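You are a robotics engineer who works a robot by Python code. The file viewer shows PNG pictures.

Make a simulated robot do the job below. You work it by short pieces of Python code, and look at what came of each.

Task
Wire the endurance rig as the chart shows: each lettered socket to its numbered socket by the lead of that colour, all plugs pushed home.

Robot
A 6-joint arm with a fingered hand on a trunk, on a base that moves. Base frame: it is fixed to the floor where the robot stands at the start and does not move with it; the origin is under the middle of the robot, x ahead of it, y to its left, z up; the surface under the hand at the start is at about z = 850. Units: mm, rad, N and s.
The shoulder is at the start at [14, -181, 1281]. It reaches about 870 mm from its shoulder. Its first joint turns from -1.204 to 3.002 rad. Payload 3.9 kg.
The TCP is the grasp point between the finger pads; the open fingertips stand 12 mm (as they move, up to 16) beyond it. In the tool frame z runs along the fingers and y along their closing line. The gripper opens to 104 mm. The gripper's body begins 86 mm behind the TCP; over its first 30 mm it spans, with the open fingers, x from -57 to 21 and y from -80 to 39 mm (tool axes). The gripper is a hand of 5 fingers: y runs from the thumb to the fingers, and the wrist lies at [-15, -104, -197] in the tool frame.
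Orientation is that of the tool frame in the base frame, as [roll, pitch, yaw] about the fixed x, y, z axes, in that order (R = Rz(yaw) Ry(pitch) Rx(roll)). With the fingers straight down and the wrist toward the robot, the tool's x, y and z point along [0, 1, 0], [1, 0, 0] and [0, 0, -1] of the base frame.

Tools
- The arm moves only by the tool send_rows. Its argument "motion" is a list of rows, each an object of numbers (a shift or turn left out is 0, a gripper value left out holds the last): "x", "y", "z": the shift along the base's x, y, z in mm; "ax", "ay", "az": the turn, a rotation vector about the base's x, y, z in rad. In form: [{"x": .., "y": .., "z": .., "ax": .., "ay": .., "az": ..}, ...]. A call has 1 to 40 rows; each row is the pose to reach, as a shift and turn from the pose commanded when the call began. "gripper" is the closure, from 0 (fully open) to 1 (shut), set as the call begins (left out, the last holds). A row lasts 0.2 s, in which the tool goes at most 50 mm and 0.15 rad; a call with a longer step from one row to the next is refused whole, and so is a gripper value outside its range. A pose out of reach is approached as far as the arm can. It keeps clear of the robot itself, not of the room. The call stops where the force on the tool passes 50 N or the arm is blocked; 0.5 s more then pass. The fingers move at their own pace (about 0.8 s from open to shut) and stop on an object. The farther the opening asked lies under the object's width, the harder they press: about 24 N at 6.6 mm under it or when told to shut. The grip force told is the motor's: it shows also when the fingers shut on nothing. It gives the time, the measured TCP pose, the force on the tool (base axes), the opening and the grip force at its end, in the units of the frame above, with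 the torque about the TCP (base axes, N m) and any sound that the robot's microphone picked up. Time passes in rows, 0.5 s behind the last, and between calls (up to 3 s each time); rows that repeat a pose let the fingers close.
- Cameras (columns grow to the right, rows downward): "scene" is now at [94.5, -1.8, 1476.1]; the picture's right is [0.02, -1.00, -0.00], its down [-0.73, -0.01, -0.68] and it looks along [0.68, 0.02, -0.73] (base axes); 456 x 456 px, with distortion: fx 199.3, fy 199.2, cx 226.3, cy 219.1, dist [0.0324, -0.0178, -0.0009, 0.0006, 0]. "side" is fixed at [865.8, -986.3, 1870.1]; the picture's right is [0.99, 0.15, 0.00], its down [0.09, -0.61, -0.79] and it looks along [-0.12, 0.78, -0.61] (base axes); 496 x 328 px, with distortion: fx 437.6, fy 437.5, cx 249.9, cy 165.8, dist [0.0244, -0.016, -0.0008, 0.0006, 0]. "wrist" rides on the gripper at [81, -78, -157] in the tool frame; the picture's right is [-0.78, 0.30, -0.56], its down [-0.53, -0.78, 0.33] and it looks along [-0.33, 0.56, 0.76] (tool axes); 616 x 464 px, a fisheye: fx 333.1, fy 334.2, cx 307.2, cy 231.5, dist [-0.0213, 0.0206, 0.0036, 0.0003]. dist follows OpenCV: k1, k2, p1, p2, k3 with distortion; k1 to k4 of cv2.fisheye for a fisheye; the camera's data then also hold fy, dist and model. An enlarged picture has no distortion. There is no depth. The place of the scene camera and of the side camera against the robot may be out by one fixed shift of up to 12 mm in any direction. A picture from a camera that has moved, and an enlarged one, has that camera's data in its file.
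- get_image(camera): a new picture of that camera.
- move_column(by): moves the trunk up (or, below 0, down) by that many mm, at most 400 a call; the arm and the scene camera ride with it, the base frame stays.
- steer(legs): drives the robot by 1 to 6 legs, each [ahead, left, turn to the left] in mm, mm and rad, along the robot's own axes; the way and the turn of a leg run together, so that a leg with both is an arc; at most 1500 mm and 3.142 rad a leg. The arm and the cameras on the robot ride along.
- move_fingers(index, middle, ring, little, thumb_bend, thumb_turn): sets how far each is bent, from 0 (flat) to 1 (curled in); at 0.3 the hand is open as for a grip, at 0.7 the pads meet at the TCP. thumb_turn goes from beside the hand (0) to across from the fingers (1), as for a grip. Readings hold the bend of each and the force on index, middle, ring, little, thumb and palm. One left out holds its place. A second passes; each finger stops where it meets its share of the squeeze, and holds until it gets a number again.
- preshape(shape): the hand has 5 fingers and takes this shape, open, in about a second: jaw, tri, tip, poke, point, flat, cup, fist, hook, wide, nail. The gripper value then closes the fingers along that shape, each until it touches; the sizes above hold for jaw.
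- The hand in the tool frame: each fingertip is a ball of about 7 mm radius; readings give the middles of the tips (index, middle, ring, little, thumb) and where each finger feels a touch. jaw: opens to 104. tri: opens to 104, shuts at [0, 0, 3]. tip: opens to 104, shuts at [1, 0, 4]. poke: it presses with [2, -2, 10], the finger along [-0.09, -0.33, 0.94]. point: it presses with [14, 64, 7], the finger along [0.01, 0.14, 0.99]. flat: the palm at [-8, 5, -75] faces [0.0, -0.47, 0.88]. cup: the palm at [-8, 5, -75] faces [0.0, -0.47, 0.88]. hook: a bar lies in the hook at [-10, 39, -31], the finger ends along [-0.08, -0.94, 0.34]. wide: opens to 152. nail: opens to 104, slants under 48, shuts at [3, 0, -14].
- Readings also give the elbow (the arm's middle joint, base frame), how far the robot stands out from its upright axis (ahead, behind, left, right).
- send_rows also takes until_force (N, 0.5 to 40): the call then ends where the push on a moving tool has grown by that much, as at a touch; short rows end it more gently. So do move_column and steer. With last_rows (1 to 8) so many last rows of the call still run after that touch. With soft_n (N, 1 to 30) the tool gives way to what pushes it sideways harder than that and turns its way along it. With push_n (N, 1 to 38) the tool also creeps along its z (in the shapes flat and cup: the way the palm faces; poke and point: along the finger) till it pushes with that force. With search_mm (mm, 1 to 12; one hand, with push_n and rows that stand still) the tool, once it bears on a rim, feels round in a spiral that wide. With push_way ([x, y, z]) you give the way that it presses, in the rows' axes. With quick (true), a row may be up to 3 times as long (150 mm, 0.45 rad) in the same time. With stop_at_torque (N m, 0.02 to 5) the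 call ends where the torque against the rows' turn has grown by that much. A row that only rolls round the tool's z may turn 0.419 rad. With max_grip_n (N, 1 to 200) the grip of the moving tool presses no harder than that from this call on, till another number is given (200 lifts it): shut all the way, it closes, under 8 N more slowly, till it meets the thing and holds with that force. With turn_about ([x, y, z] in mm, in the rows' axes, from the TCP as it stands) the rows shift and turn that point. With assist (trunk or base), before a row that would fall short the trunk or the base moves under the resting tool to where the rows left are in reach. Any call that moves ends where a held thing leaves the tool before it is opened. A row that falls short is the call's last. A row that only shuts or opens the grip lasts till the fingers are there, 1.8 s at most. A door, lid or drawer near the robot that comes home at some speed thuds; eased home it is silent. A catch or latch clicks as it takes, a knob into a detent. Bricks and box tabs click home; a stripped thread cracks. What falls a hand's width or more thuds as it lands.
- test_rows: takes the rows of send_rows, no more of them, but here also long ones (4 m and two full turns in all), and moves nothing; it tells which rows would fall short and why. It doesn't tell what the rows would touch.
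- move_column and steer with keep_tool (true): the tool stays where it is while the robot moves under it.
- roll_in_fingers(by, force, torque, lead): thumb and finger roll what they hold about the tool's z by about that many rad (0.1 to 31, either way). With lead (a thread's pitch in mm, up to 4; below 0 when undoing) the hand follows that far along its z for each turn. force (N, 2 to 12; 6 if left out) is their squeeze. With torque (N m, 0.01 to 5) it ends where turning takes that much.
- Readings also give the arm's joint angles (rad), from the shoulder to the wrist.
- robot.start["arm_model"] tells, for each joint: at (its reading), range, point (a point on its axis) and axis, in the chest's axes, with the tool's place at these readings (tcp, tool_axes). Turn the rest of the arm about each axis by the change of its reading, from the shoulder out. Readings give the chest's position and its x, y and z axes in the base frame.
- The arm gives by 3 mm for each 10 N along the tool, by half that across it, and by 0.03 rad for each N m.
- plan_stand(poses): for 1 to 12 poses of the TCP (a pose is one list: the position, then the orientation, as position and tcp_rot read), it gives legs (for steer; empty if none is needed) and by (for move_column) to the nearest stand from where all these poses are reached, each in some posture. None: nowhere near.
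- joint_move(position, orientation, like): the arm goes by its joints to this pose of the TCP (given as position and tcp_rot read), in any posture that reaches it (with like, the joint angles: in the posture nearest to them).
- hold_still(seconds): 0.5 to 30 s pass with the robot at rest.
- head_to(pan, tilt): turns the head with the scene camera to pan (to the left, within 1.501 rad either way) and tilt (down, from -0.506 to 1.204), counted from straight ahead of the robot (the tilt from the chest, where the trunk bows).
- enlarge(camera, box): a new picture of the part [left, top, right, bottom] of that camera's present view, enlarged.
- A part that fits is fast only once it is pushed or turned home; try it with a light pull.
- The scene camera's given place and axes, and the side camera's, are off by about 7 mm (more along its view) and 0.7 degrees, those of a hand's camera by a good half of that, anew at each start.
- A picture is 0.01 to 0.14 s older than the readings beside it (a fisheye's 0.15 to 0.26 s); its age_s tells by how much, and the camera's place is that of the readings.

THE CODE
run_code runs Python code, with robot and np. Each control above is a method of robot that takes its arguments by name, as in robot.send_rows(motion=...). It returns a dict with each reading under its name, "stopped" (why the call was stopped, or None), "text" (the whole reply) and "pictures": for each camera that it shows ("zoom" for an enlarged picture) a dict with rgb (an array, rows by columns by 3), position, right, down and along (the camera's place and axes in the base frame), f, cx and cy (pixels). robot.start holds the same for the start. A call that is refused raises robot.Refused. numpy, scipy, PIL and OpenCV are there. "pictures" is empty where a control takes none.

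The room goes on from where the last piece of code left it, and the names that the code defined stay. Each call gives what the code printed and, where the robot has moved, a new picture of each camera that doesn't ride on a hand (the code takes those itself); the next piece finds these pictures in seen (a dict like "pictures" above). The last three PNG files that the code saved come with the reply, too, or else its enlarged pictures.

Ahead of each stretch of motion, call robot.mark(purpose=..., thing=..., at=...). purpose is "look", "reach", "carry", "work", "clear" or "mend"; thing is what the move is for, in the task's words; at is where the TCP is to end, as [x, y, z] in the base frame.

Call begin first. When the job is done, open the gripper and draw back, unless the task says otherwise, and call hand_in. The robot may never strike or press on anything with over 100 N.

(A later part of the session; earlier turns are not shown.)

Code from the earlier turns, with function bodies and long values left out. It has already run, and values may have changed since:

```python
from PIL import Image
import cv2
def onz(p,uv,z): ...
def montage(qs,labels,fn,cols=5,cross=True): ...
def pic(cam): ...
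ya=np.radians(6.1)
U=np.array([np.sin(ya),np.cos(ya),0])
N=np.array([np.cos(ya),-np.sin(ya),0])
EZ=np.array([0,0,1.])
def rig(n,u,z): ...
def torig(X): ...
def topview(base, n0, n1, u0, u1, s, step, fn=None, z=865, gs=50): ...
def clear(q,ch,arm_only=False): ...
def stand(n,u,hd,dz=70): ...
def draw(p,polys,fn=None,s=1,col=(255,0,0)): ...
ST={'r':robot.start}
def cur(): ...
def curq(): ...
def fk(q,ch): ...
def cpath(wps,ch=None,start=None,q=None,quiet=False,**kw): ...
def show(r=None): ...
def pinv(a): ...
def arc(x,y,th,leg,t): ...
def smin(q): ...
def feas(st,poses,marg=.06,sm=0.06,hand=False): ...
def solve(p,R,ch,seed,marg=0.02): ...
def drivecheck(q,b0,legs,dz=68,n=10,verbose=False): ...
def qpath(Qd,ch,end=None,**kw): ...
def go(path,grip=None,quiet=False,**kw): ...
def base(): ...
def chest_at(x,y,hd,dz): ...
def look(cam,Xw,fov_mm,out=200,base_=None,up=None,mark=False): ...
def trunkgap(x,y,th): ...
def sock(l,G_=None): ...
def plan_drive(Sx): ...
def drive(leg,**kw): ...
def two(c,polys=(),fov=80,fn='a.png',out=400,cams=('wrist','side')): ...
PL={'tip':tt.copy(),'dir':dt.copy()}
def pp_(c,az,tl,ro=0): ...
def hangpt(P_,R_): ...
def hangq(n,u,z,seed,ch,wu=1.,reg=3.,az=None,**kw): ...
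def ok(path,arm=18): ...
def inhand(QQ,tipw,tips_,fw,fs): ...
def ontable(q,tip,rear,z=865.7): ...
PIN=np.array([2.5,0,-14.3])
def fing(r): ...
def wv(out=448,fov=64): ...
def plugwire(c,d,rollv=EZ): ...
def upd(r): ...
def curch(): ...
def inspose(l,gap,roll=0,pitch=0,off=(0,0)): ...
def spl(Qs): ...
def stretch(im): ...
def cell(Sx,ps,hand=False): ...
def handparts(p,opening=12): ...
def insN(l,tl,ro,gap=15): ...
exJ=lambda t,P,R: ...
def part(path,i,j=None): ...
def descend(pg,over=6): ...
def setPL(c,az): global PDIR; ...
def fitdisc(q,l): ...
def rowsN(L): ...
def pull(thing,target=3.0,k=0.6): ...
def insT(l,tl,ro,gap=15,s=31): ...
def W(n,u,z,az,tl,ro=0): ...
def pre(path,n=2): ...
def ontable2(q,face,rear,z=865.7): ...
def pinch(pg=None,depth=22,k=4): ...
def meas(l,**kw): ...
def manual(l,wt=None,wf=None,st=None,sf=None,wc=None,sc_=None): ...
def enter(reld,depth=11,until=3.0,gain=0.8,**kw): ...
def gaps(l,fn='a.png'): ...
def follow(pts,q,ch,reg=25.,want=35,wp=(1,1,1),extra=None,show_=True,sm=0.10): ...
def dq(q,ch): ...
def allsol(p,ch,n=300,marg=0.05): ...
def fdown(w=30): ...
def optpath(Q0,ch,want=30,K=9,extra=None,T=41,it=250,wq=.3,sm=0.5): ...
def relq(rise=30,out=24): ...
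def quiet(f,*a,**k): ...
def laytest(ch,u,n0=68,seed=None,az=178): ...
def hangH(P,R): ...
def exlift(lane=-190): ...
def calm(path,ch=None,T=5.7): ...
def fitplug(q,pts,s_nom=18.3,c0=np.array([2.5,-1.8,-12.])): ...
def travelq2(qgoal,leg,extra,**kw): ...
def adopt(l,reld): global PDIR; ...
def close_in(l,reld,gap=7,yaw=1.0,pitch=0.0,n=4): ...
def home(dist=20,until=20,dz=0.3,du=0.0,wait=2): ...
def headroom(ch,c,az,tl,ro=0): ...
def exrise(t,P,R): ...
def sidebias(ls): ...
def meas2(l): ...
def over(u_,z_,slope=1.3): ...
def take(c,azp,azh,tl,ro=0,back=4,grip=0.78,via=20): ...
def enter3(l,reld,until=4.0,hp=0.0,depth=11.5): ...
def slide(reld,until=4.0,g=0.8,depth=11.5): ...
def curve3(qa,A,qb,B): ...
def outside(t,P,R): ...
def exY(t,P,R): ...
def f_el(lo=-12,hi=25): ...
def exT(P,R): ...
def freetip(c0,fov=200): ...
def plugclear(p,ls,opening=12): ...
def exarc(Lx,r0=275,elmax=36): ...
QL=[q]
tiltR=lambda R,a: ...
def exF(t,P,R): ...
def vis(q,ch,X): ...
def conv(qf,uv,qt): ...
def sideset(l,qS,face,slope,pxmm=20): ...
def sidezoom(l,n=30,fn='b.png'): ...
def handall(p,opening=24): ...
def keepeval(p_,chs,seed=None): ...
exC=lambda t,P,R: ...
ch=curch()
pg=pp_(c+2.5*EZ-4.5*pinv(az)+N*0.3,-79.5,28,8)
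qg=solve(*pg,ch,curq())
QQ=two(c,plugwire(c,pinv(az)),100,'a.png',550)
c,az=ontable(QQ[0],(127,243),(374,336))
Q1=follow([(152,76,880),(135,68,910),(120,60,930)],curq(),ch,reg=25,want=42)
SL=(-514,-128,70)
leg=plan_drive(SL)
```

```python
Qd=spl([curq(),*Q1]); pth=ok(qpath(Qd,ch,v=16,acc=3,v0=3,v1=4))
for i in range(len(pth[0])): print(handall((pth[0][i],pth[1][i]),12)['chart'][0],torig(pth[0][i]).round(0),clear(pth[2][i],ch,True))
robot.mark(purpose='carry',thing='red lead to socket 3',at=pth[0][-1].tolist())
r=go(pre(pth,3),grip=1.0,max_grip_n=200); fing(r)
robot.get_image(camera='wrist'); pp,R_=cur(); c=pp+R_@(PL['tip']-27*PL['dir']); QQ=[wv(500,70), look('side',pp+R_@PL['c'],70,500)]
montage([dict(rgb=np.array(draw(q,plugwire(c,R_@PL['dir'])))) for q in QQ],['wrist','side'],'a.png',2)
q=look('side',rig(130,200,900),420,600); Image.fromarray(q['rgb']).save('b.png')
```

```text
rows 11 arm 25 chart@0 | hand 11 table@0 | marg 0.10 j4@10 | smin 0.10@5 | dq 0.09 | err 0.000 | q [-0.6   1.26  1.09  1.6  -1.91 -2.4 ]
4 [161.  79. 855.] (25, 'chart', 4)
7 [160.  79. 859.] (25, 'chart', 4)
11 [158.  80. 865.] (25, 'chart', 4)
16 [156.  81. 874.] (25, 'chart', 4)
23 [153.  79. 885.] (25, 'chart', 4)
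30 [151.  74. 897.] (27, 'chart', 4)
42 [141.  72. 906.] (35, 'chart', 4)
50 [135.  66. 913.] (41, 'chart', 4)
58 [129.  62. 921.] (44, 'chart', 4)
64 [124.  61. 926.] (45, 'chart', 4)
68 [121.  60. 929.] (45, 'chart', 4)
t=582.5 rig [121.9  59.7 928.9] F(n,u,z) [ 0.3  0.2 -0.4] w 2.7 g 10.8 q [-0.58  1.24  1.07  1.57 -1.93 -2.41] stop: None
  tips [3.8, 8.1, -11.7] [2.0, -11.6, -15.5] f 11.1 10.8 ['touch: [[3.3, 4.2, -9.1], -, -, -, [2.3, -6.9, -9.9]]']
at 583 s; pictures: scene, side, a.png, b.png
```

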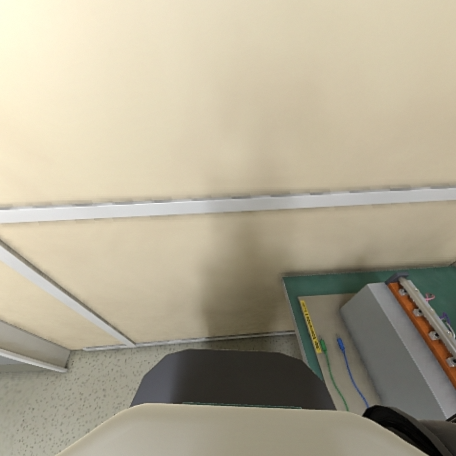

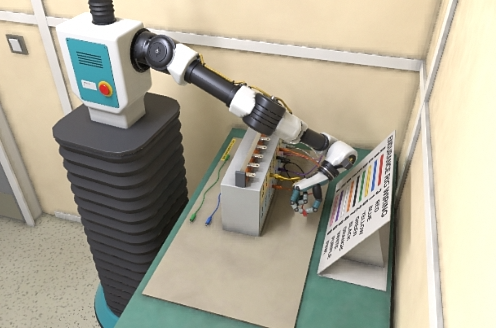

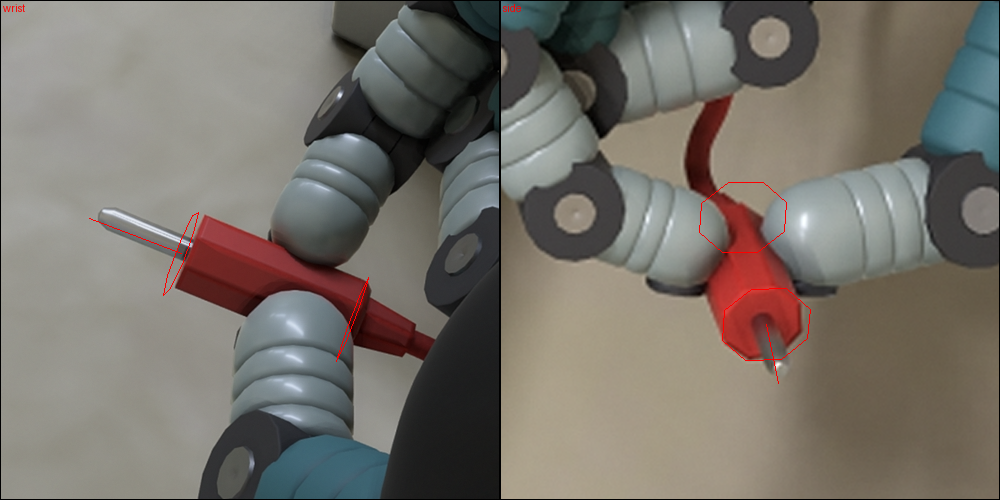

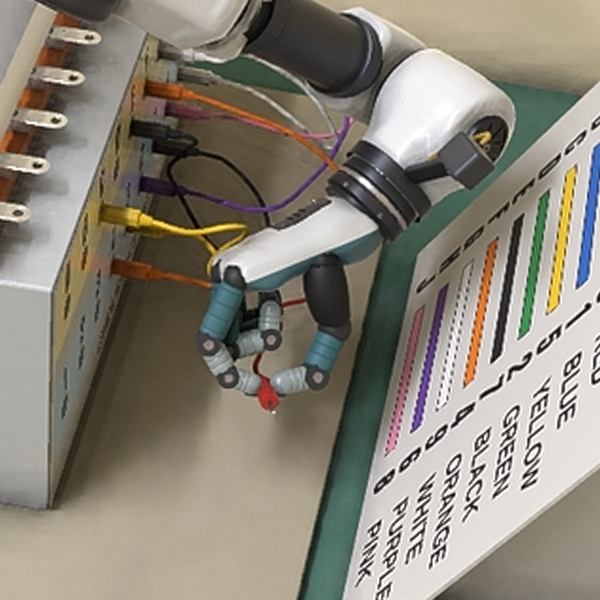

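```python
a=wv(500,50); r=upd(robot.hold_still(seconds=3)); show(r); fing(r); b_=wv(500,50)
A=cv2.cvtColor(a['rgb'],cv2.COLOR_RGB2GRAY).astype(np.float32); B=cv2.cvtColor(b_['rgb'],cv2.COLOR_RGB2GRAY).astype(np.float32)
print(cv2.phaseCorrelate(A[150:320,30:230],B[150:320,30:230]),cv2.phaseCorrelate(A[320:490,220:420],B[320:490,220:420]))
pp,R_=cur(); q=look('side',pp+R_@PL['c'],45,500); Image.fromarray(np.hstack([a['rgb'],b_['rgb'],q['rgb']])).save('a.png')
```

```text
t=585.5 rig [121.5  59.7 928.7] F(n,u,z) [ 0.9 -0.3  0. ] w 2.7 g 10.4 q [-0.58  1.24  1.08  1.58 -1.93 -2.41] stop: None
  tips [3.8, 8.1, -11.7] [2.0, -11.6, -15.5] f 11.0 10.7 ['touch: [[3.0, 3.1, -9.0], -, -, -, [2.7, -6.7, -9.6]]']
((-0.7708706798063361, -0.16242408687907073), 0.9799467659526401) ((-0.8391668450406371, -0.3545617382542048), 0.9652237609227499)
at 586 s; pictures: scene, side, a.png
```

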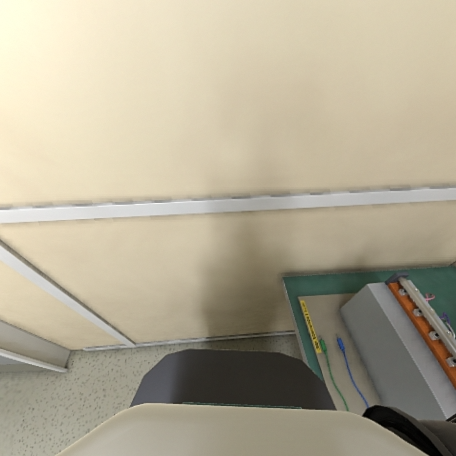

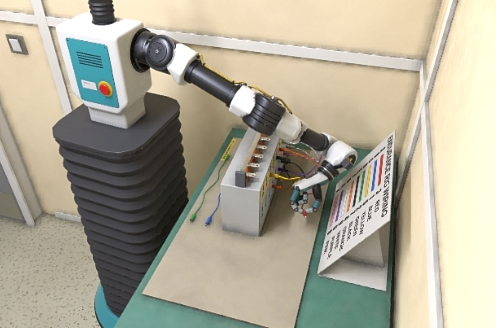

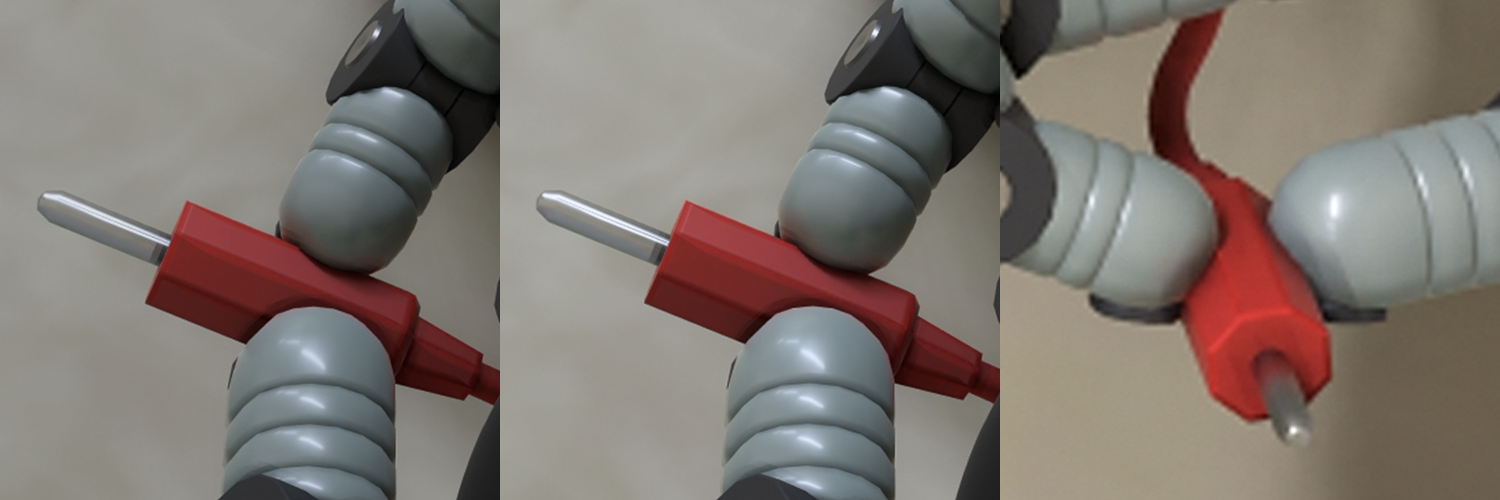

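```python
SL=(-515,-124,67.5); leg=plan_drive(SL); print(drivecheck(curq(),base(),[leg],n=24))
c=chest_at(*arc(*base(),leg,1),68); pe=fk(curq(),c)[0][0]; print(torig(pe))
for t in np.linspace(0,1,9):
    c=chest_at(*arc(*base(),leg,t),68); print(clear(curq(),c,True),end=' ')
```

```text
leg [-302.123, -77.653, -0.274] gaps [27, 20, 16, 13, 14, 16, 18] ((31, 'chart', 4, np.float64(0.4)), 13, 31)
((31, 'chart', 4, np.float64(0.4)), 13, 31)
[  62.48 -415.82  929.85]
(44, 'chart', 4) (38, 'chart', 4) (34, 'chart', 4) (31, 'chart', 4) (31, 'chart', 4) (33, 'chart', 4) (64, 'chart', 4) (105, 'chart', 3) (122, 'table', 4)
at 586 s; pictures: none, as the robot has not moved
```

```python
robot.mark(purpose='carry',thing='red lead to socket 3',at=pe.tolist())
r=drive(leg,until_force=8); fing(r)
p=pic('side'); Image.fromarray(p['rgb']).resize((1240,820),Image.BICUBIC).save('a.png')
topview(p,-20,260,-450,350,1.4,None,'b.png',865,50)
```

```text
t=592.3 rig [  61.2 -418.1  928.7] F(n,u,z) [-0.1  0.6 -0.4] w 2.7 g 10.8 q [-0.58  1.24  1.08  1.57 -1.93 -2.41] stop: None
stand [-517. -126.] 67.5 gap [20. 29.]
  tips [3.8, 8.1, -11.7] [2.0, -11.6, -15.5] f 11.0 10.8 ['touch: [[2.5, 4.0, -9.5], -, -, -, [1.9, -7.3, -9.8]]']
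at 592 s; pictures: scene, side, a.png, b.png
```

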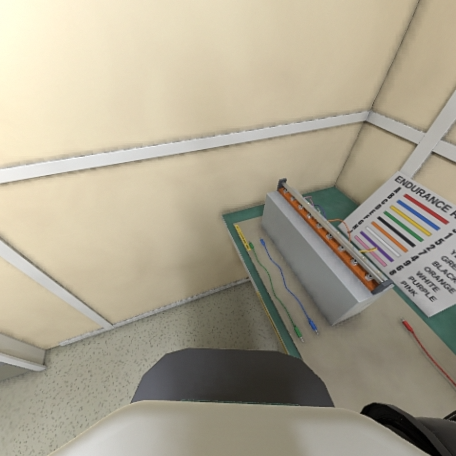

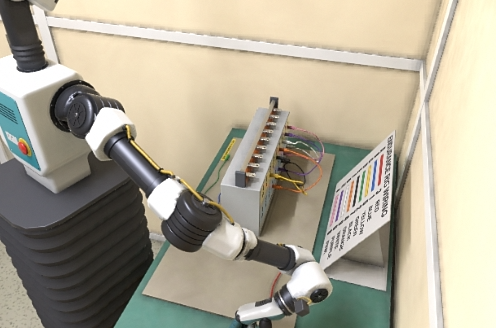

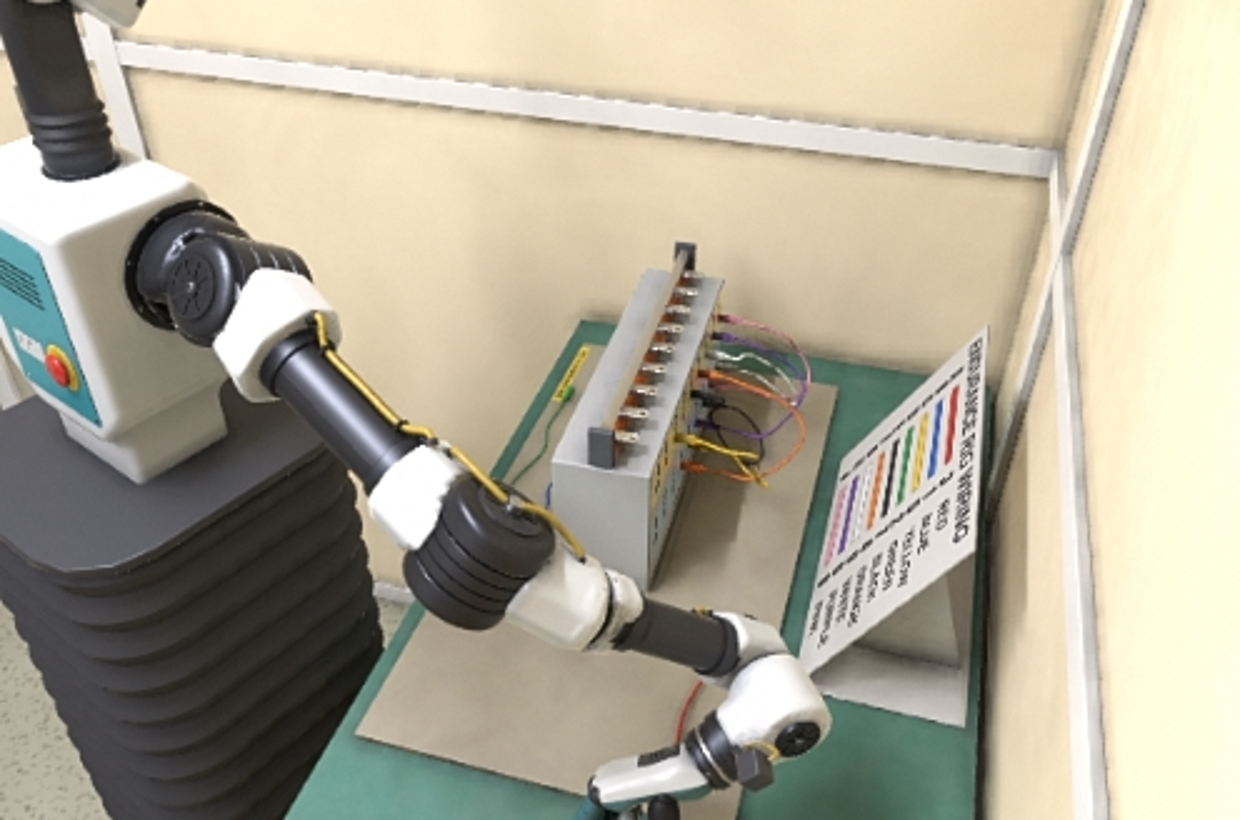

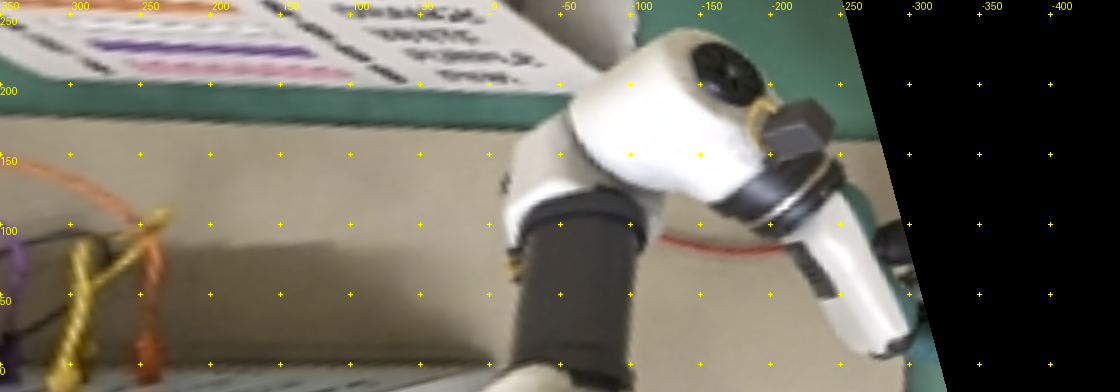

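```python
ps_=pic('scene'); print(torig(onz(ps_,(408,326),865.7)))
ch=curch(); q=QL[1]; QH=[]
for n,u,z in ((52,-28,875),(56,-28,848),(106,-28,795),(131,-28,736)):
    q=hangq(n,u,z,q,ch,wu=1,az=182); QH.append(q)
Q1=follow([(68,-380,970),(75,-320,1020),(70,-240,1085),(50,-150,1140)],curq(),ch,reg=25,want=35)
Lx=(100,-100,866)
Qd=optpath(np.vstack([curq(),Q1,QH[0]]),ch,want=35,K=9,extra=exarc(Lx))
pth=ok(qpath(Qd,ch,v=32,acc=5,v0=4,v1=4))
for i in range(0,len(pth[2]),2):
    hp,d,ex=hangH(torig(pth[0][i]),pth[1][i]); print('%.0f'%np.linalg.norm(ex-Lx),end=' '); dq(pth[2][i],ch)
```

```text
[103.37 -87.48 865.7 ]
hang [ 52. -28. 875.] tcp [  -0.  -36. 1215.] az -179 el 22 [ 0.25  1.49  1.53  2.32 -1.89  0.06] (135, 'bar', 5) [0.11]
hang [ 56. -28. 848.] tcp [   4.  -36. 1188.] az -178 el 22 [ 0.22  1.44  1.5   2.27 -1.89  0.01] (120, 'bar', 5) [0.13]
hang [106. -28. 795.] tcp [  53.  -34. 1127.] az -179 el 14 [ 0.19  1.37  1.39  2.06 -1.79 -0.2 ] (123, 'bar', 5) [0.13]
hang [131. -28. 736.] tcp [  78.  -33. 1062.] az -179 el 8 [ 0.16  1.28  1.32  1.91 -1.68 -0.36] (102, 'rig', 5) [0.15]
[  68. -380.  963.] az -101 el  17 z [-0.1 -0.7 -0.7] [-0.61  1.36  1.17  1.74 -1.92 -2.06] (103, 'table', 5) [0.1]
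[  73. -317. 1001.] az -141 el  24 z [-0.3 -0.8 -0.5] [-0.44  1.4   1.14  1.85 -1.93 -1.29] (111, 'wall', 4) [0.09]
[  66. -225. 1057.] az -179 el  26 z [-0.7 -0.5 -0.5] [-0.27  1.45  1.01  2.18 -1.95 -0.69] (86, 'wall', 4) [0.09]
[  51. -135. 1125.] az  163 el  46 z [-1.  -0.1 -0.2] [-0.27  1.48  0.89  2.75 -1.93 -0.38] (93, 'wall', 4) [0.1]
cost 14.8 157
rows 31 arm 105 chart@21 | hand 79 table@4 | marg 0.09 j4@1 | smin 0.10@16 | dq 0.14 | err 0.000 | q [ 0.25  1.49  1.53  2.32 -1.89  0.06]
304 [  61. -418.  929.] az  -90 el   8 z [-0.1 -0.6 -0.8] [-0.58  1.24  1.08  1.57 -1.93 -2.41] (82, 'table', 5) [0.12]
303 [  59. -417.  930.] az  -93 el  10 z [-0.1 -0.6 -0.8] [-0.6   1.26  1.09  1.61 -1.91 -2.33] (80, 'table', 5) [0.11]
298 [  55. -410.  935.] az -100 el  14 z [-0.1 -0.7 -0.7] [-0.63  1.29  1.11  1.69 -1.88 -2.17] (79, 'table', 5) [0.11]
291 [  45. -399.  949.] az -111 el  21 z [-0.2 -0.7 -0.7] [-0.63  1.31  1.12  1.77 -1.9  -1.93] (82, 'table', 5) [0.11]
287 [  34. -388.  963.] az -124 el  28 z [-0.3 -0.8 -0.6] [-0.64  1.34  1.13  1.86 -1.9  -1.66] (84, 'table', 5) [0.11]
281 [  24. -374.  977.] az -139 el  32 z [-0.4 -0.8 -0.4] [-0.65  1.37  1.13  1.95 -1.9  -1.4 ] (88, 'table', 5) [0.11]
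280 [  14. -362.  991.] az -156 el  36 z [-0.5 -0.8 -0.3] [-0.67  1.4   1.12  2.04 -1.9  -1.16] (91, 'table', 5) [0.11]
275 [   7. -345. 1002.] az -173 el  36 z [-0.7 -0.7 -0.2] [-0.68  1.42  1.11  2.12 -1.89 -0.91] (94, 'table', 5) [0.1]
272 [  -6. -325. 1018.] az  170 el  36 z [-0.8 -0.6 -0.1] [-0.71  1.45  1.12  2.22 -1.91 -0.66] (102, 'table', 5) [0.1]
237 [  -7. -263. 1032.] az  168 el  36 z [-0.8 -0.6 -0.1] [-0.6   1.47  1.19  2.29 -1.91 -0.49] (117, 'table', 5) [0.1]
219 [  -4. -203. 1053.] az  171 el  36 z [-0.8 -0.6 -0.2] [-0.44  1.47  1.26  2.32 -1.91 -0.37] (108, 'chart', 4) [0.11]
229 [  -1. -148. 1084.] az  175 el  34 z [-0.8 -0.6 -0.3] [-0.26  1.47  1.33  2.34 -1.91 -0.26] (90, 'rig', 5) [0.11]
266 [   1. -100. 1124.] az  178 el  31 z [-0.8 -0.5 -0.4] [-0.08  1.48  1.4   2.33 -1.91 -0.14] (83, 'bar', 5) [0.11]
313 [   2.  -64. 1167.] az -180 el  26 z [-0.7 -0.5 -0.4] [ 0.09  1.48  1.46  2.33 -1.9  -0.04] (101, 'bar', 5) [0.11]
349 [   1.  -44. 1199.] az -179 el  23 z [-0.7 -0.5 -0.5] [ 0.2   1.49  1.51  2.32 -1.9   0.03] (123, 'bar', 5) [0.11]
366 [  -0.  -36. 1215.] az -179 el  22 z [-0.7 -0.4 -0.5] [ 0.25  1.49  1.53  2.32 -1.89  0.06] (135, 'bar', 5) [0.11]
at 592 s; pictures: none, as the robot has not moved
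```

```python
robot.mark(purpose='carry',thing='red lead to socket 3',at=pth[0][-1].tolist())
r=go(pth); fing(r)
def hangviews(n=3,cam='side'):
    ims=[]
    for i in range(n):
        H,_=hangpt(*fk(curq(),curch())); q=look(cam,rig(*H[0])+EZ*30,240,400); q['rgb']=np.array(draw(q,[rig(*H[0]),rig(H[0][0],H[0][1],860)])); ims.append(q['rgb'])
    print(H); return np.hstack(ims)
Image.fromarray(np.vstack([hangviews(),hangviews(3,'scene')])).save('a.png')
Qw=wv(600,64); Image.fromarray(stretch(Qw['rgb'])).save('b.png')
```

```text
t=599.3 rig [  -0.9  -35.2 1214.3] F(n,u,z) [-0.8  0.  -0.1] w 2.7 g 11.0 q [ 0.21  1.53  1.53  2.35 -1.85  0.03] stop: None
  tips [3.8, 8.1, -11.7] [2.0, -11.6, -15.5] f 11.8 11.2 ['touch: [[2.0, 3.5, -9.2], -, -, -, [1.3, -6.4, -10.3]]']
[[ 51.24 -27.35 874.47]]
[[ 51.24 -27.35 874.47]]
at 607 s; pictures: scene, side, a.png, b.png
```

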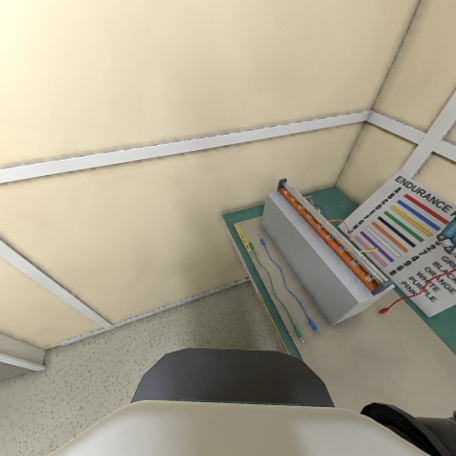

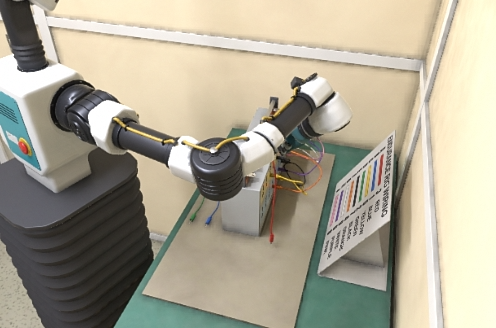

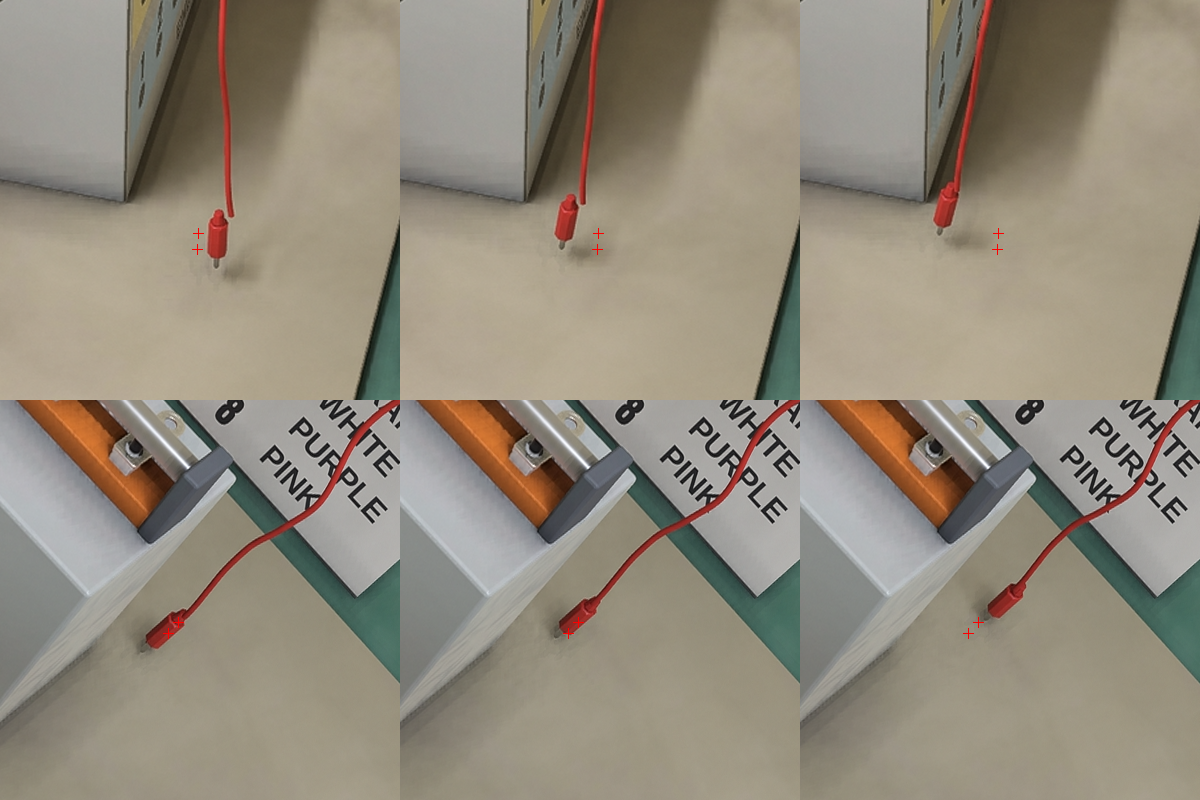

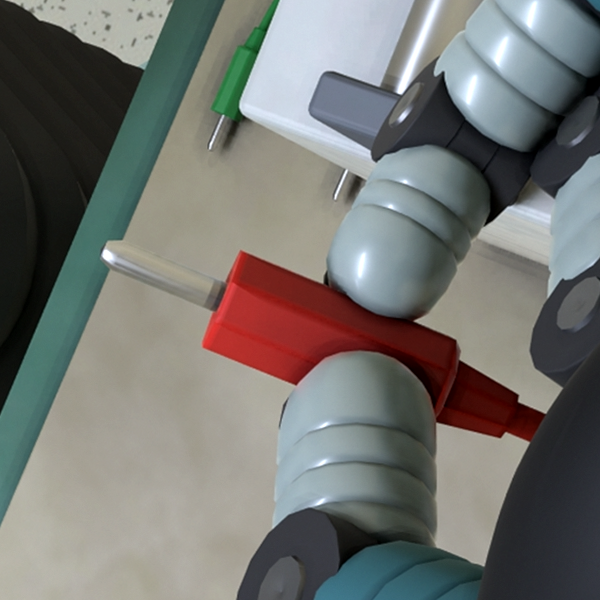

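```python
t_,d_=fitplug(Qw,{0:(102,250),14:(222,298),48:(511,412)},17)
r=upd(robot.hold_still(seconds=4))
Image.fromarray(np.vstack([hangviews(),hangviews(3,'scene')])).save('a.png')
```

```text
tilt 17.0 yaw -2.3 from face 15.3 off [-0.1  1.2] tip [30.5 -3.1 -2.2] res [-1.8 -0.6  1.5  0.2  0.5  0.3 -1.2 -0.5 -0.2  1.8]
[[ 51.34 -27.34 874.56]]
[[ 51.34 -27.34 874.56]]
at 616 s; pictures: scene, side, a.png
```

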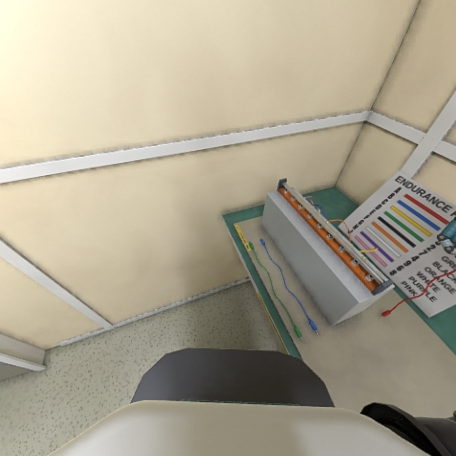

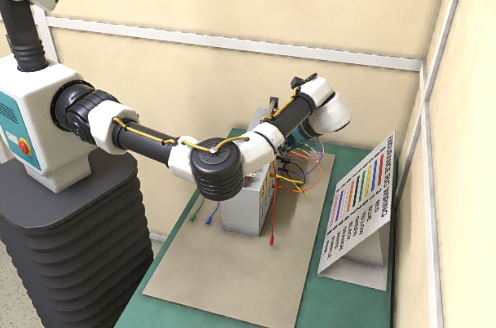

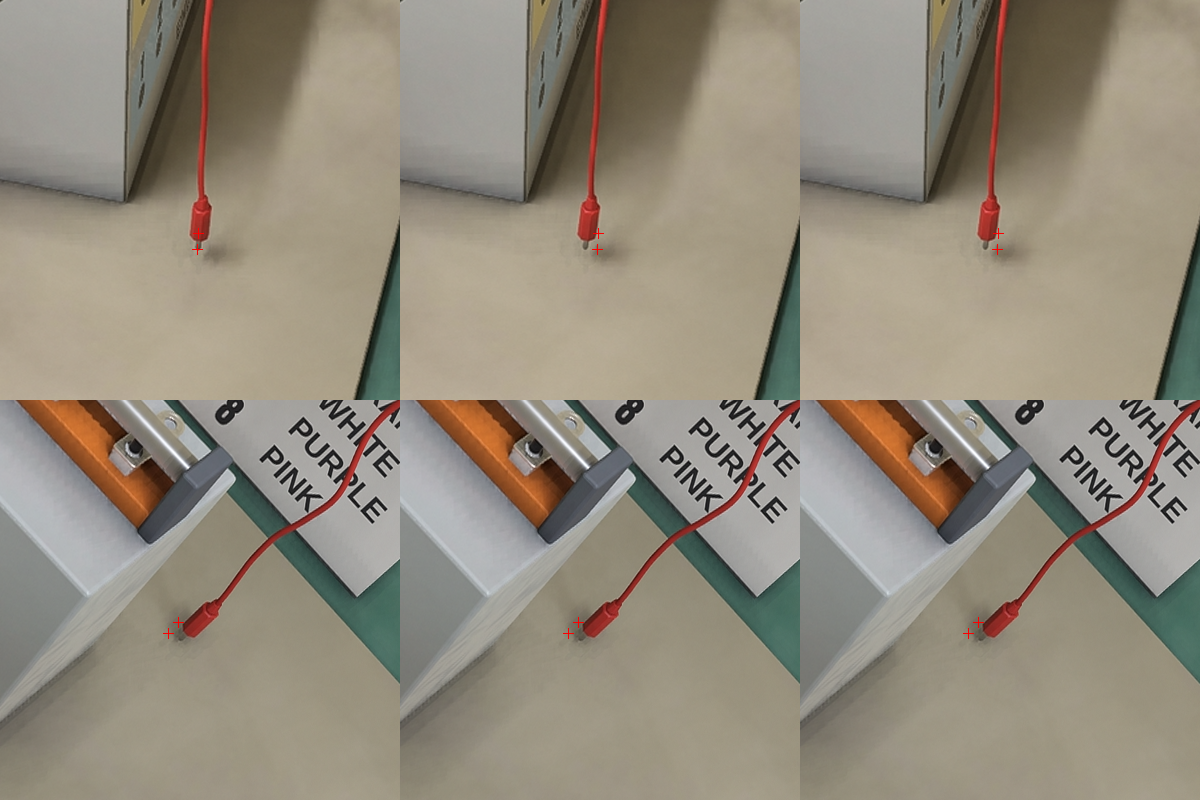

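```python
ch=curch(); q=curq(); QL2=[q]
for n,u,z in ((57,-26,848),(107,-26,795),(132,-26,736)):
    q=hangq(n,u,z,q,ch,wu=1,az=182); QL2.append(q)
pth=ok(qpath(spl(QL2),ch,v=20,acc=3,v0=4,v1=5))
robot.mark(purpose='carry',thing='red lead, free end laid on the mat',at=pth[0][-1].tolist())
r=go(pth); fing(r)
q=look('side',rig(95,40,900),340,600); Image.fromarray(q['rgb']).save('a.png')
robot.get_image(camera='wrist'); pp,R_=cur(); c=pp+R_@(t_-27*d_); QQ=[wv(500,70), look('side',pp+R_@PL['c'],70,500)]
montage([dict(rgb=np.array(draw(q,plugwire(c,R_@d_)))) for q in QQ],['wrist','side'],'b.png',2)
```

```text
hang [ 57. -26. 848.] tcp [   5.  -34. 1188.] az -178 el 22 [ 0.18  1.48  1.51  2.31 -1.84 -0.02] (121, 'bar', 5) [0.11]
hang [107. -26. 795.] tcp [  54.  -32. 1127.] az -179 el 14 [ 0.15  1.41  1.4   2.1  -1.74 -0.22] (124, 'bar', 5) [0.12]
hang [132. -26. 736.] tcp [  79.  -31. 1062.] az -179 el 8 [ 0.12  1.31  1.33  1.95 -1.63 -0.38] (103, 'rig', 5) [0.14]
rows 14 arm 119 wall@13 | hand 103 rig@13 | marg 0.16 j4@1 | smin 0.09@0 | dq 0.05 | err 0.000 | q [ 0.12  1.31  1.33  1.95 -1.63 -0.38]
t=618.8 rig [  78.8  -32.3 1060.5] F(n,u,z) [ 0.3 -0.2 -0.6] w 2.7 g 10.8 q [ 0.11  1.32  1.34  1.96 -1.62 -0.38] stop: None
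  tips [3.8, 8.1, -11.7] [2.0, -11.6, -15.5] f 11.7 11.3 ['touch: [[2.5, 4.3, -9.4], -, -, -, [1.8, -6.9, -10.6]]']
at 619 s; pictures: scene, side, a.png, b.png
```

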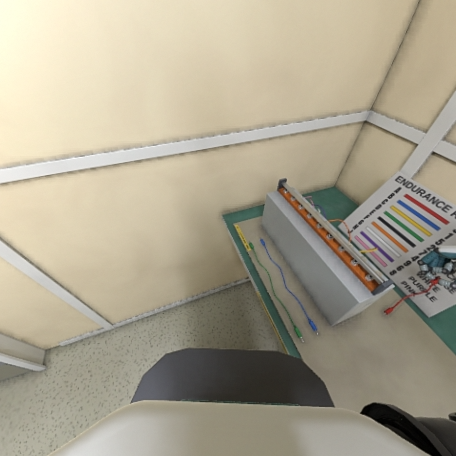

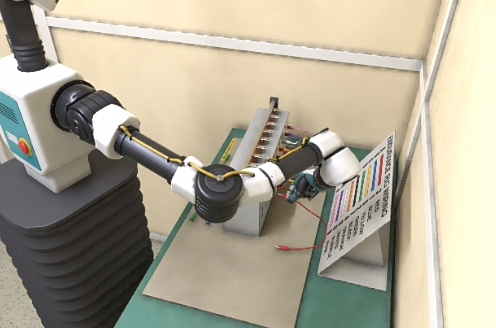

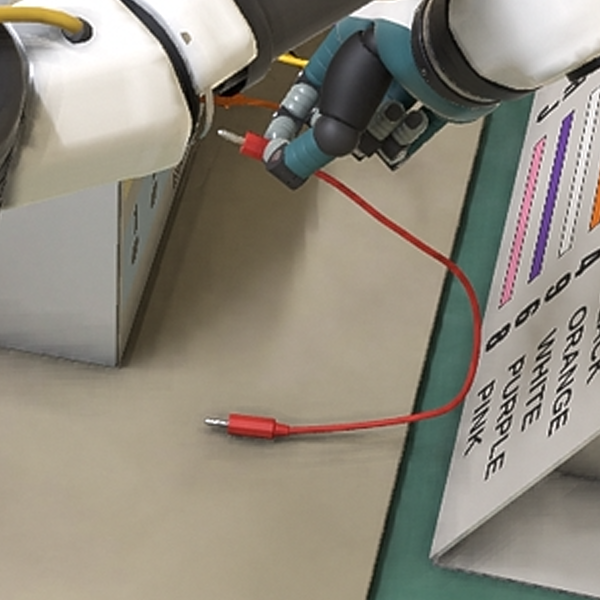

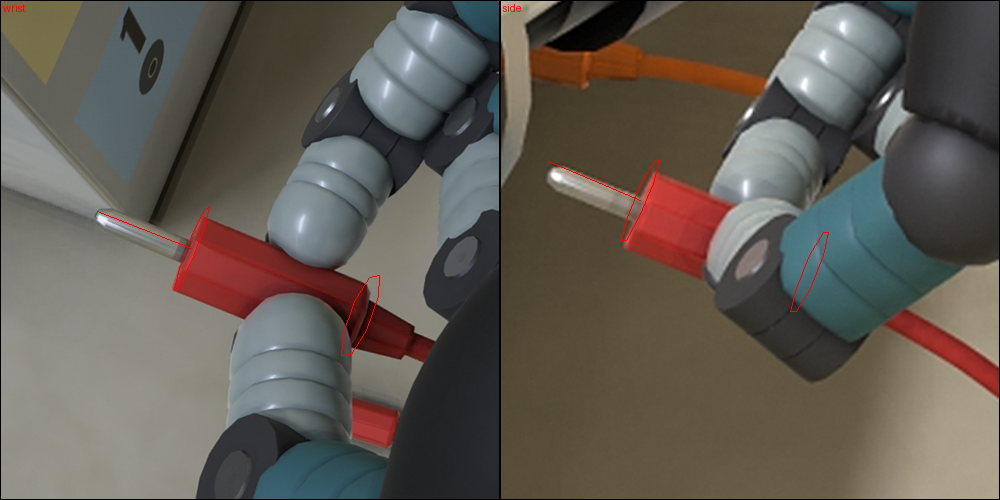

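```python
tt,dt=inhand(QQ,(96,214),(47,173),(189,254),(143,209))
PL['tip']=t_+np.array([-0.5,0,1.5]); PL['dir']=d_; PDIR=d_
for pit in (0,5,10,13):
    p_=inspose('3',13,0,pit); ph=(p_[0]-N*27,p_[1]); print(pit,round(np.degrees(np.arcsin(p_[1][2,0]))),cell(ch,[p_,ph]),plugclear(ph,['C','4']),handparts(ph)[0])
for u in (40,55,70,85):
    print(u,[headroom(ch,rig(n,u,865.7),180,31) for n in (45,60,75)])
```

```text
tip [29.82 -2.82 -0.62] [0.3, 0.3] face [16.56 -3.16 -5.73] [0.4, 0.4] len 14.2 dir [0.93 0.02 0.36] tilt 21.1 axis at pinch [  1.52  -3.54 -11.53] from face 16.1
0 17  16/0.32 {'C': (-5.6, [-15.0, -30.0, -105.0]), '4': (4.8, [3.0, 30.0, -19.0])} ([85.0, -85.0, -166.0], np.float64(-3.5))
5 22  25/0.30 {'C': (-0.1, [-15.0, -30.0, -105.0]), '4': (3.6, [3.0, 30.0, -19.0])} ([85.0, -85.0, -166.0], np.float64(2.9))
10 27  32/0.27 {'C': (6.4, [-15.0, -30.0, -105.0]), '4': (2.2, [3.0, 33.0, -26.0])} ([2.0, -36.0, -15.0], np.float64(5.8))
13 30  35/0.25 {'C': (10.6, [-15.0, -30.0, -105.0]), '4': (1.1, [3.0, 33.0, -26.0])} ([2.0, -36.0, -15.0], np.float64(5.8))
40 [' 60/0.23 h120 ', ' 48/0.20 h120 ', ' 35/0.15 h120 ']
55 [' 61/0.22 h120 ', ' 48/0.19 h120 ', ' 36/0.14 h120 ']
70 [' 59/0.22 h120 ', ' 49/0.18 h120 ', ' 36/0.13 h120 ']
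85 [' 52/0.21 h120 ', ' 49/0.17 h120 ', ' 37/0.10 h120 ']
at 619 s; pictures: none, as the robot has not moved
```

```python
PL['tip']=tt; PL['dir']=(dt+d_)/np.linalg.norm(dt+d_); PDIR=PL['dir']; print(PL['dir'])
p_=inspose('3',13,0,9); print(np.degrees(np.arcsin(p_[1][2,0])))
pth=ok(cpath([(p_[0]+N*30-U*105+EZ*70,tiltR(p_[1],-1)),(p_[0]+N*24-U*55+EZ*12,p_[1]),(p_[0]+N*14-U*10+EZ*1,p_[1]),p_],v=26,acc=5,v0=4,v1=3))
for i in range(len(pth[0])): print(plugclear((pth[0][i],pth[1][i]),['C'])['C'][0],end=' '); dq(pth[2][i],ch)
```

```text
[ 0.95 -0.01  0.33]
28.044141403928183
rows 16 arm 45 rig@15 | hand 37 rig@15 | marg 0.41 j4@1 | smin 0.12@4 | dq 0.14 | err 0.000 | q [ 0.35  0.73  1.17  1.42 -1.35 -0.56]
139.9 [  80.  -32. 1061.] az -179 el  17 z [-0.6 -0.3 -0.8] [ 0.12  1.31  1.33  1.95 -1.63 -0.38] (104, 'rig', 5) [0.14]
137.5 [  80.  -30. 1058.] az -179 el  16 z [-0.6 -0.3 -0.8] [ 0.09  1.32  1.34  1.97 -1.59 -0.39] (102, 'rig', 5) [0.14]
133.3 [  79.  -26. 1053.] az -179 el  15 z [-0.6 -0.2 -0.8] [ 0.05  1.35  1.36  2.01 -1.53 -0.42] (100, 'rig', 5) [0.13]
127.0 [  78.  -21. 1045.] az -179 el  14 z [-0.5 -0.2 -0.8] [-0.02  1.37  1.37  2.05 -1.44 -0.46] (96, 'rig', 5) [0.12]
117.6 [  77.  -13. 1034.] az -179 el  12 z [-0.5 -0.2 -0.8] [-0.09  1.4   1.4   2.12 -1.32 -0.52] (91, 'rig', 5) [0.12]
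102.4 [  75.    0. 1016.] az -180 el  10 z [-0.5 -0.1 -0.9] [-0.15  1.4   1.42  2.16 -1.18 -0.58] (84, 'rig', 5) [0.12]
86.1 [ 73.  15. 996.] az -180 el   9 z [-0.5 -0.  -0.9] [-0.14  1.33  1.43  2.11 -1.13 -0.6 ] (78, 'rig', 5) [0.14]
70.4 [ 71.  30. 977.] az  180 el   8 z [-0.5  0.  -0.9] [-0.06  1.22  1.41  1.98 -1.15 -0.58] (76, 'rig', 5) [0.18]
59.5 [ 69.  44. 957.] az -180 el   8 z [-0.5  0.  -0.9] [ 0.04  1.1   1.36  1.84 -1.22 -0.57] (74, 'rig', 5) [0.21]
56.3 [ 68.  59. 937.] az  180 el   9 z [-0.5  0.  -0.9] [ 0.13  0.99  1.29  1.73 -1.28 -0.58] (73, 'rig', 5) [0.23]
51.0 [ 65.  76. 920.] az  180 el   9 z [-0.5  0.  -0.9] [ 0.22  0.9   1.21  1.63 -1.32 -0.6 ] (67, 'rig', 5) [0.24]
44.8 [ 62.  98. 912.] az  180 el   9 z [-0.5  0.  -0.9] [ 0.3   0.83  1.16  1.54 -1.35 -0.61] (59, 'rig', 5) [0.24]
42.8 [ 59. 115. 908.] az  180 el   9 z [-0.5  0.  -0.9] [ 0.35  0.78  1.12  1.48 -1.36 -0.61] (54, 'rig', 5) [0.24]
37.9 [ 53. 128. 906.] az  180 el   9 z [-0.5  0.  -0.9] [ 0.37  0.74  1.11  1.44 -1.37 -0.6 ] (48, 'rig', 5) [0.24]
31.4 [ 45. 133. 906.] az  180 el   9 z [-0.5  0.  -0.9] [ 0.36  0.73  1.15  1.43 -1.36 -0.57] (42, 'rig', 5) [0.25]
27.8 [ 41. 136. 906.] az  180 el   9 z [-0.5  0.  -0.9] [ 0.35  0.73  1.17  1.42 -1.35 -0.56] (39, 'rig', 5) [0.26]
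at 619 s; pictures: none, as the robot has not moved
```

```python
for hd in (67.5,72,76,79,82):
    c=stand(-517,-126,hd,68); cc,qq=feas(c,[inspose('3',7,0,9),inspose('3',-15,0,9)]); print(hd,cc.round(),qq[0].round(2),smin(qq).round(2),[vis(qq[0],c,sock('3')+N*n) for n in (0,7,21)])
```

```text
67.5 [44. 36.] [ 0.33  0.73  1.19  1.42 -1.34 -0.54] [0.26 0.29] [-4, -2, 5]
72 [55. 40.] [ 0.18  0.86  1.26  1.58 -1.23 -0.52] [0.26 0.28] [-9, -4, 1]
76 [62. 47.] [ 0.02  0.99  1.3   1.74 -1.1  -0.53] [0.24 0.25] [-10, -7, 1]
79 [68. 48.] [-0.12  1.09  1.33  1.9  -0.99 -0.56] [0.22 0.22] [-17, -12, -1]
82 [70. 48.] [-0.27  1.21  1.33  2.11 -0.88 -0.64] [0.19 0.18] [-14, -11, -3]
at 619 s; pictures: none, as the robot has not moved
```

```python
robot.mark(purpose='carry',thing='red plug into socket 3',at=p_[0].tolist())
r=go(pth); fing(r); robot.get_image(camera='wrist'); rel=meas('3')
p=pic('wrist'); q=look('side',rig(95,70,900),340,464); Image.fromarray(np.hstack([p['rgb'],q['rgb']])).save('b.png')
```

```text
t=622.5 rig [ 40.1 137.2 903.8] F(n,u,z) [-0.7 -1.  -0.1] w 2.2 g 10.8 q [ 0.35  0.73  1.17  1.42 -1.35 -0.55] stop: None
  tips [3.8, 8.1, -11.7] [2.0, -11.6, -15.5] f 11.2 11.0 ['touch: [[2.9, 4.0, -9.0], -, -, -, [2.5, -6.8, -9.8]]']
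wrist disc [127.3 120.9] 45 tip [267.1 104.3] base [406.4 113.9] 5.7
side disc [123.  136.9] 14 tip [266.7 119.3] base [404.9 140.6] 5.7
tip rel socket (n,u,z) [14.42  1.27  1.21] res [ 0.02 -0.01 -0.03  0.01] model says [13.43  2.04 -1.05] pin yaw -2.0 pitch 13.7
at 623 s; pictures: scene, side, a.png, b.png
```

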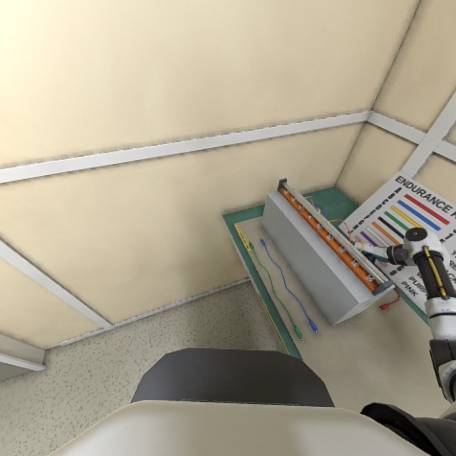

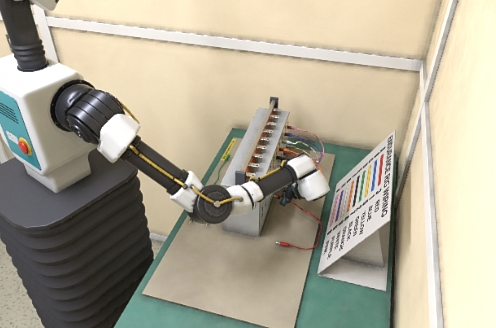

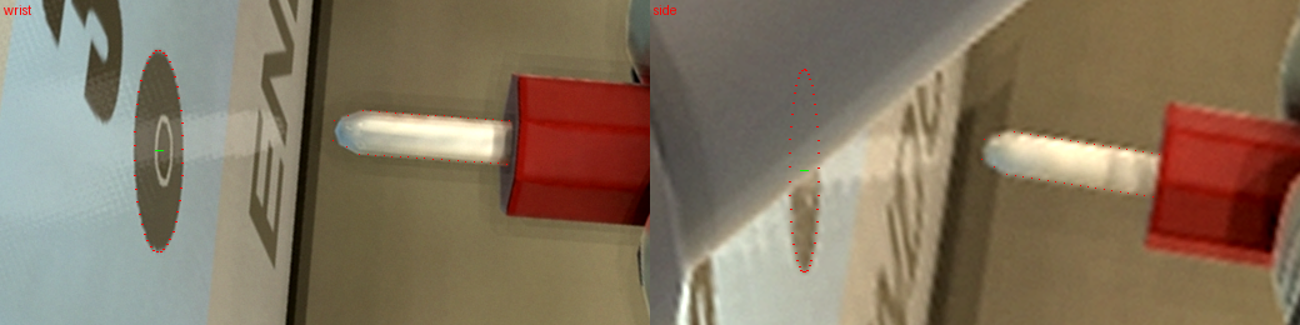

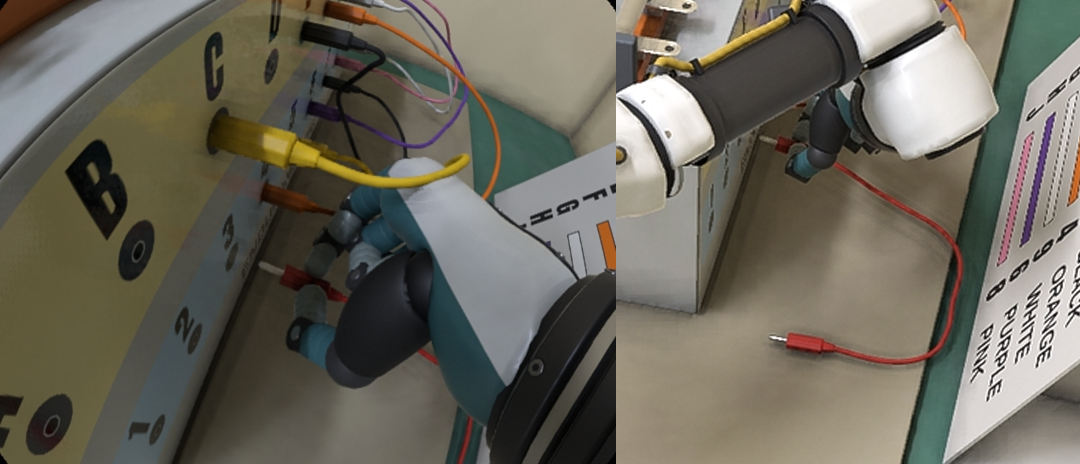

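```python
r=close_in('3',rel,4.5,0.7,0.2); robot.get_image(camera='wrist'); rel=meas('3')
pp,R_=cur(); print('tilt',np.degrees(np.arcsin(R_[2,0])),plugclear((pp-N*18+EZ*5,R_),['C','4']),handparts((pp-N*18+EZ*5,R_))[:2])
```

```text
PL [30.  -3.6 -3.1] [ 0.97 -0.05  0.25]
rows 5 arm 40 rig@4 | hand 25 rig@4 | marg 0.69 j4@1 | smin 0.26@0 | dq 0.06 | err 0.000 | q [ 0.25  0.75  1.32  1.4  -1.27 -0.47]
t=623.5 rig [ 31.9 135.3 906.9] F(n,u,z) [ 0.5  0.7 -0.8] w 2.2 g 11.0 q [ 0.26  0.76  1.31  1.41 -1.27 -0.48] stop: None
  tips [3.8, 8.1, -11.7] [2.0, -11.6, -15.5] f 11.2 11.0 ['touch: [[3.0, 3.4, -9.0], -, -, -, [2.5, -6.7, -10.3]]']
wrist disc [158.3 129.9] 30 tip [216.2 134.1] base [355.6 144.3] 5.7
side disc [166.5 144.1] 7 tip [217.5 135.7] base [356.1 155.8] 5.4
tip rel socket (n,u,z) [ 5.95 -1.82  2.76] res [-0.13  0.    0.13 -0.  ] model says [ 5.43 -0.26  3.21] pin yaw -1.2 pitch 12.2
tilt 25.553917662834714 {'C': (0.7, [5.0, 5.0, -80.0]), '4': (5.3, [3.0, 30.0, -19.0])} [([2.0, -36.0, -15.0], np.float64(6.4)), ([2.0, -36.0, -15.0], np.float64(6.9))]
at 624 s; pictures: scene, side, a.png
```

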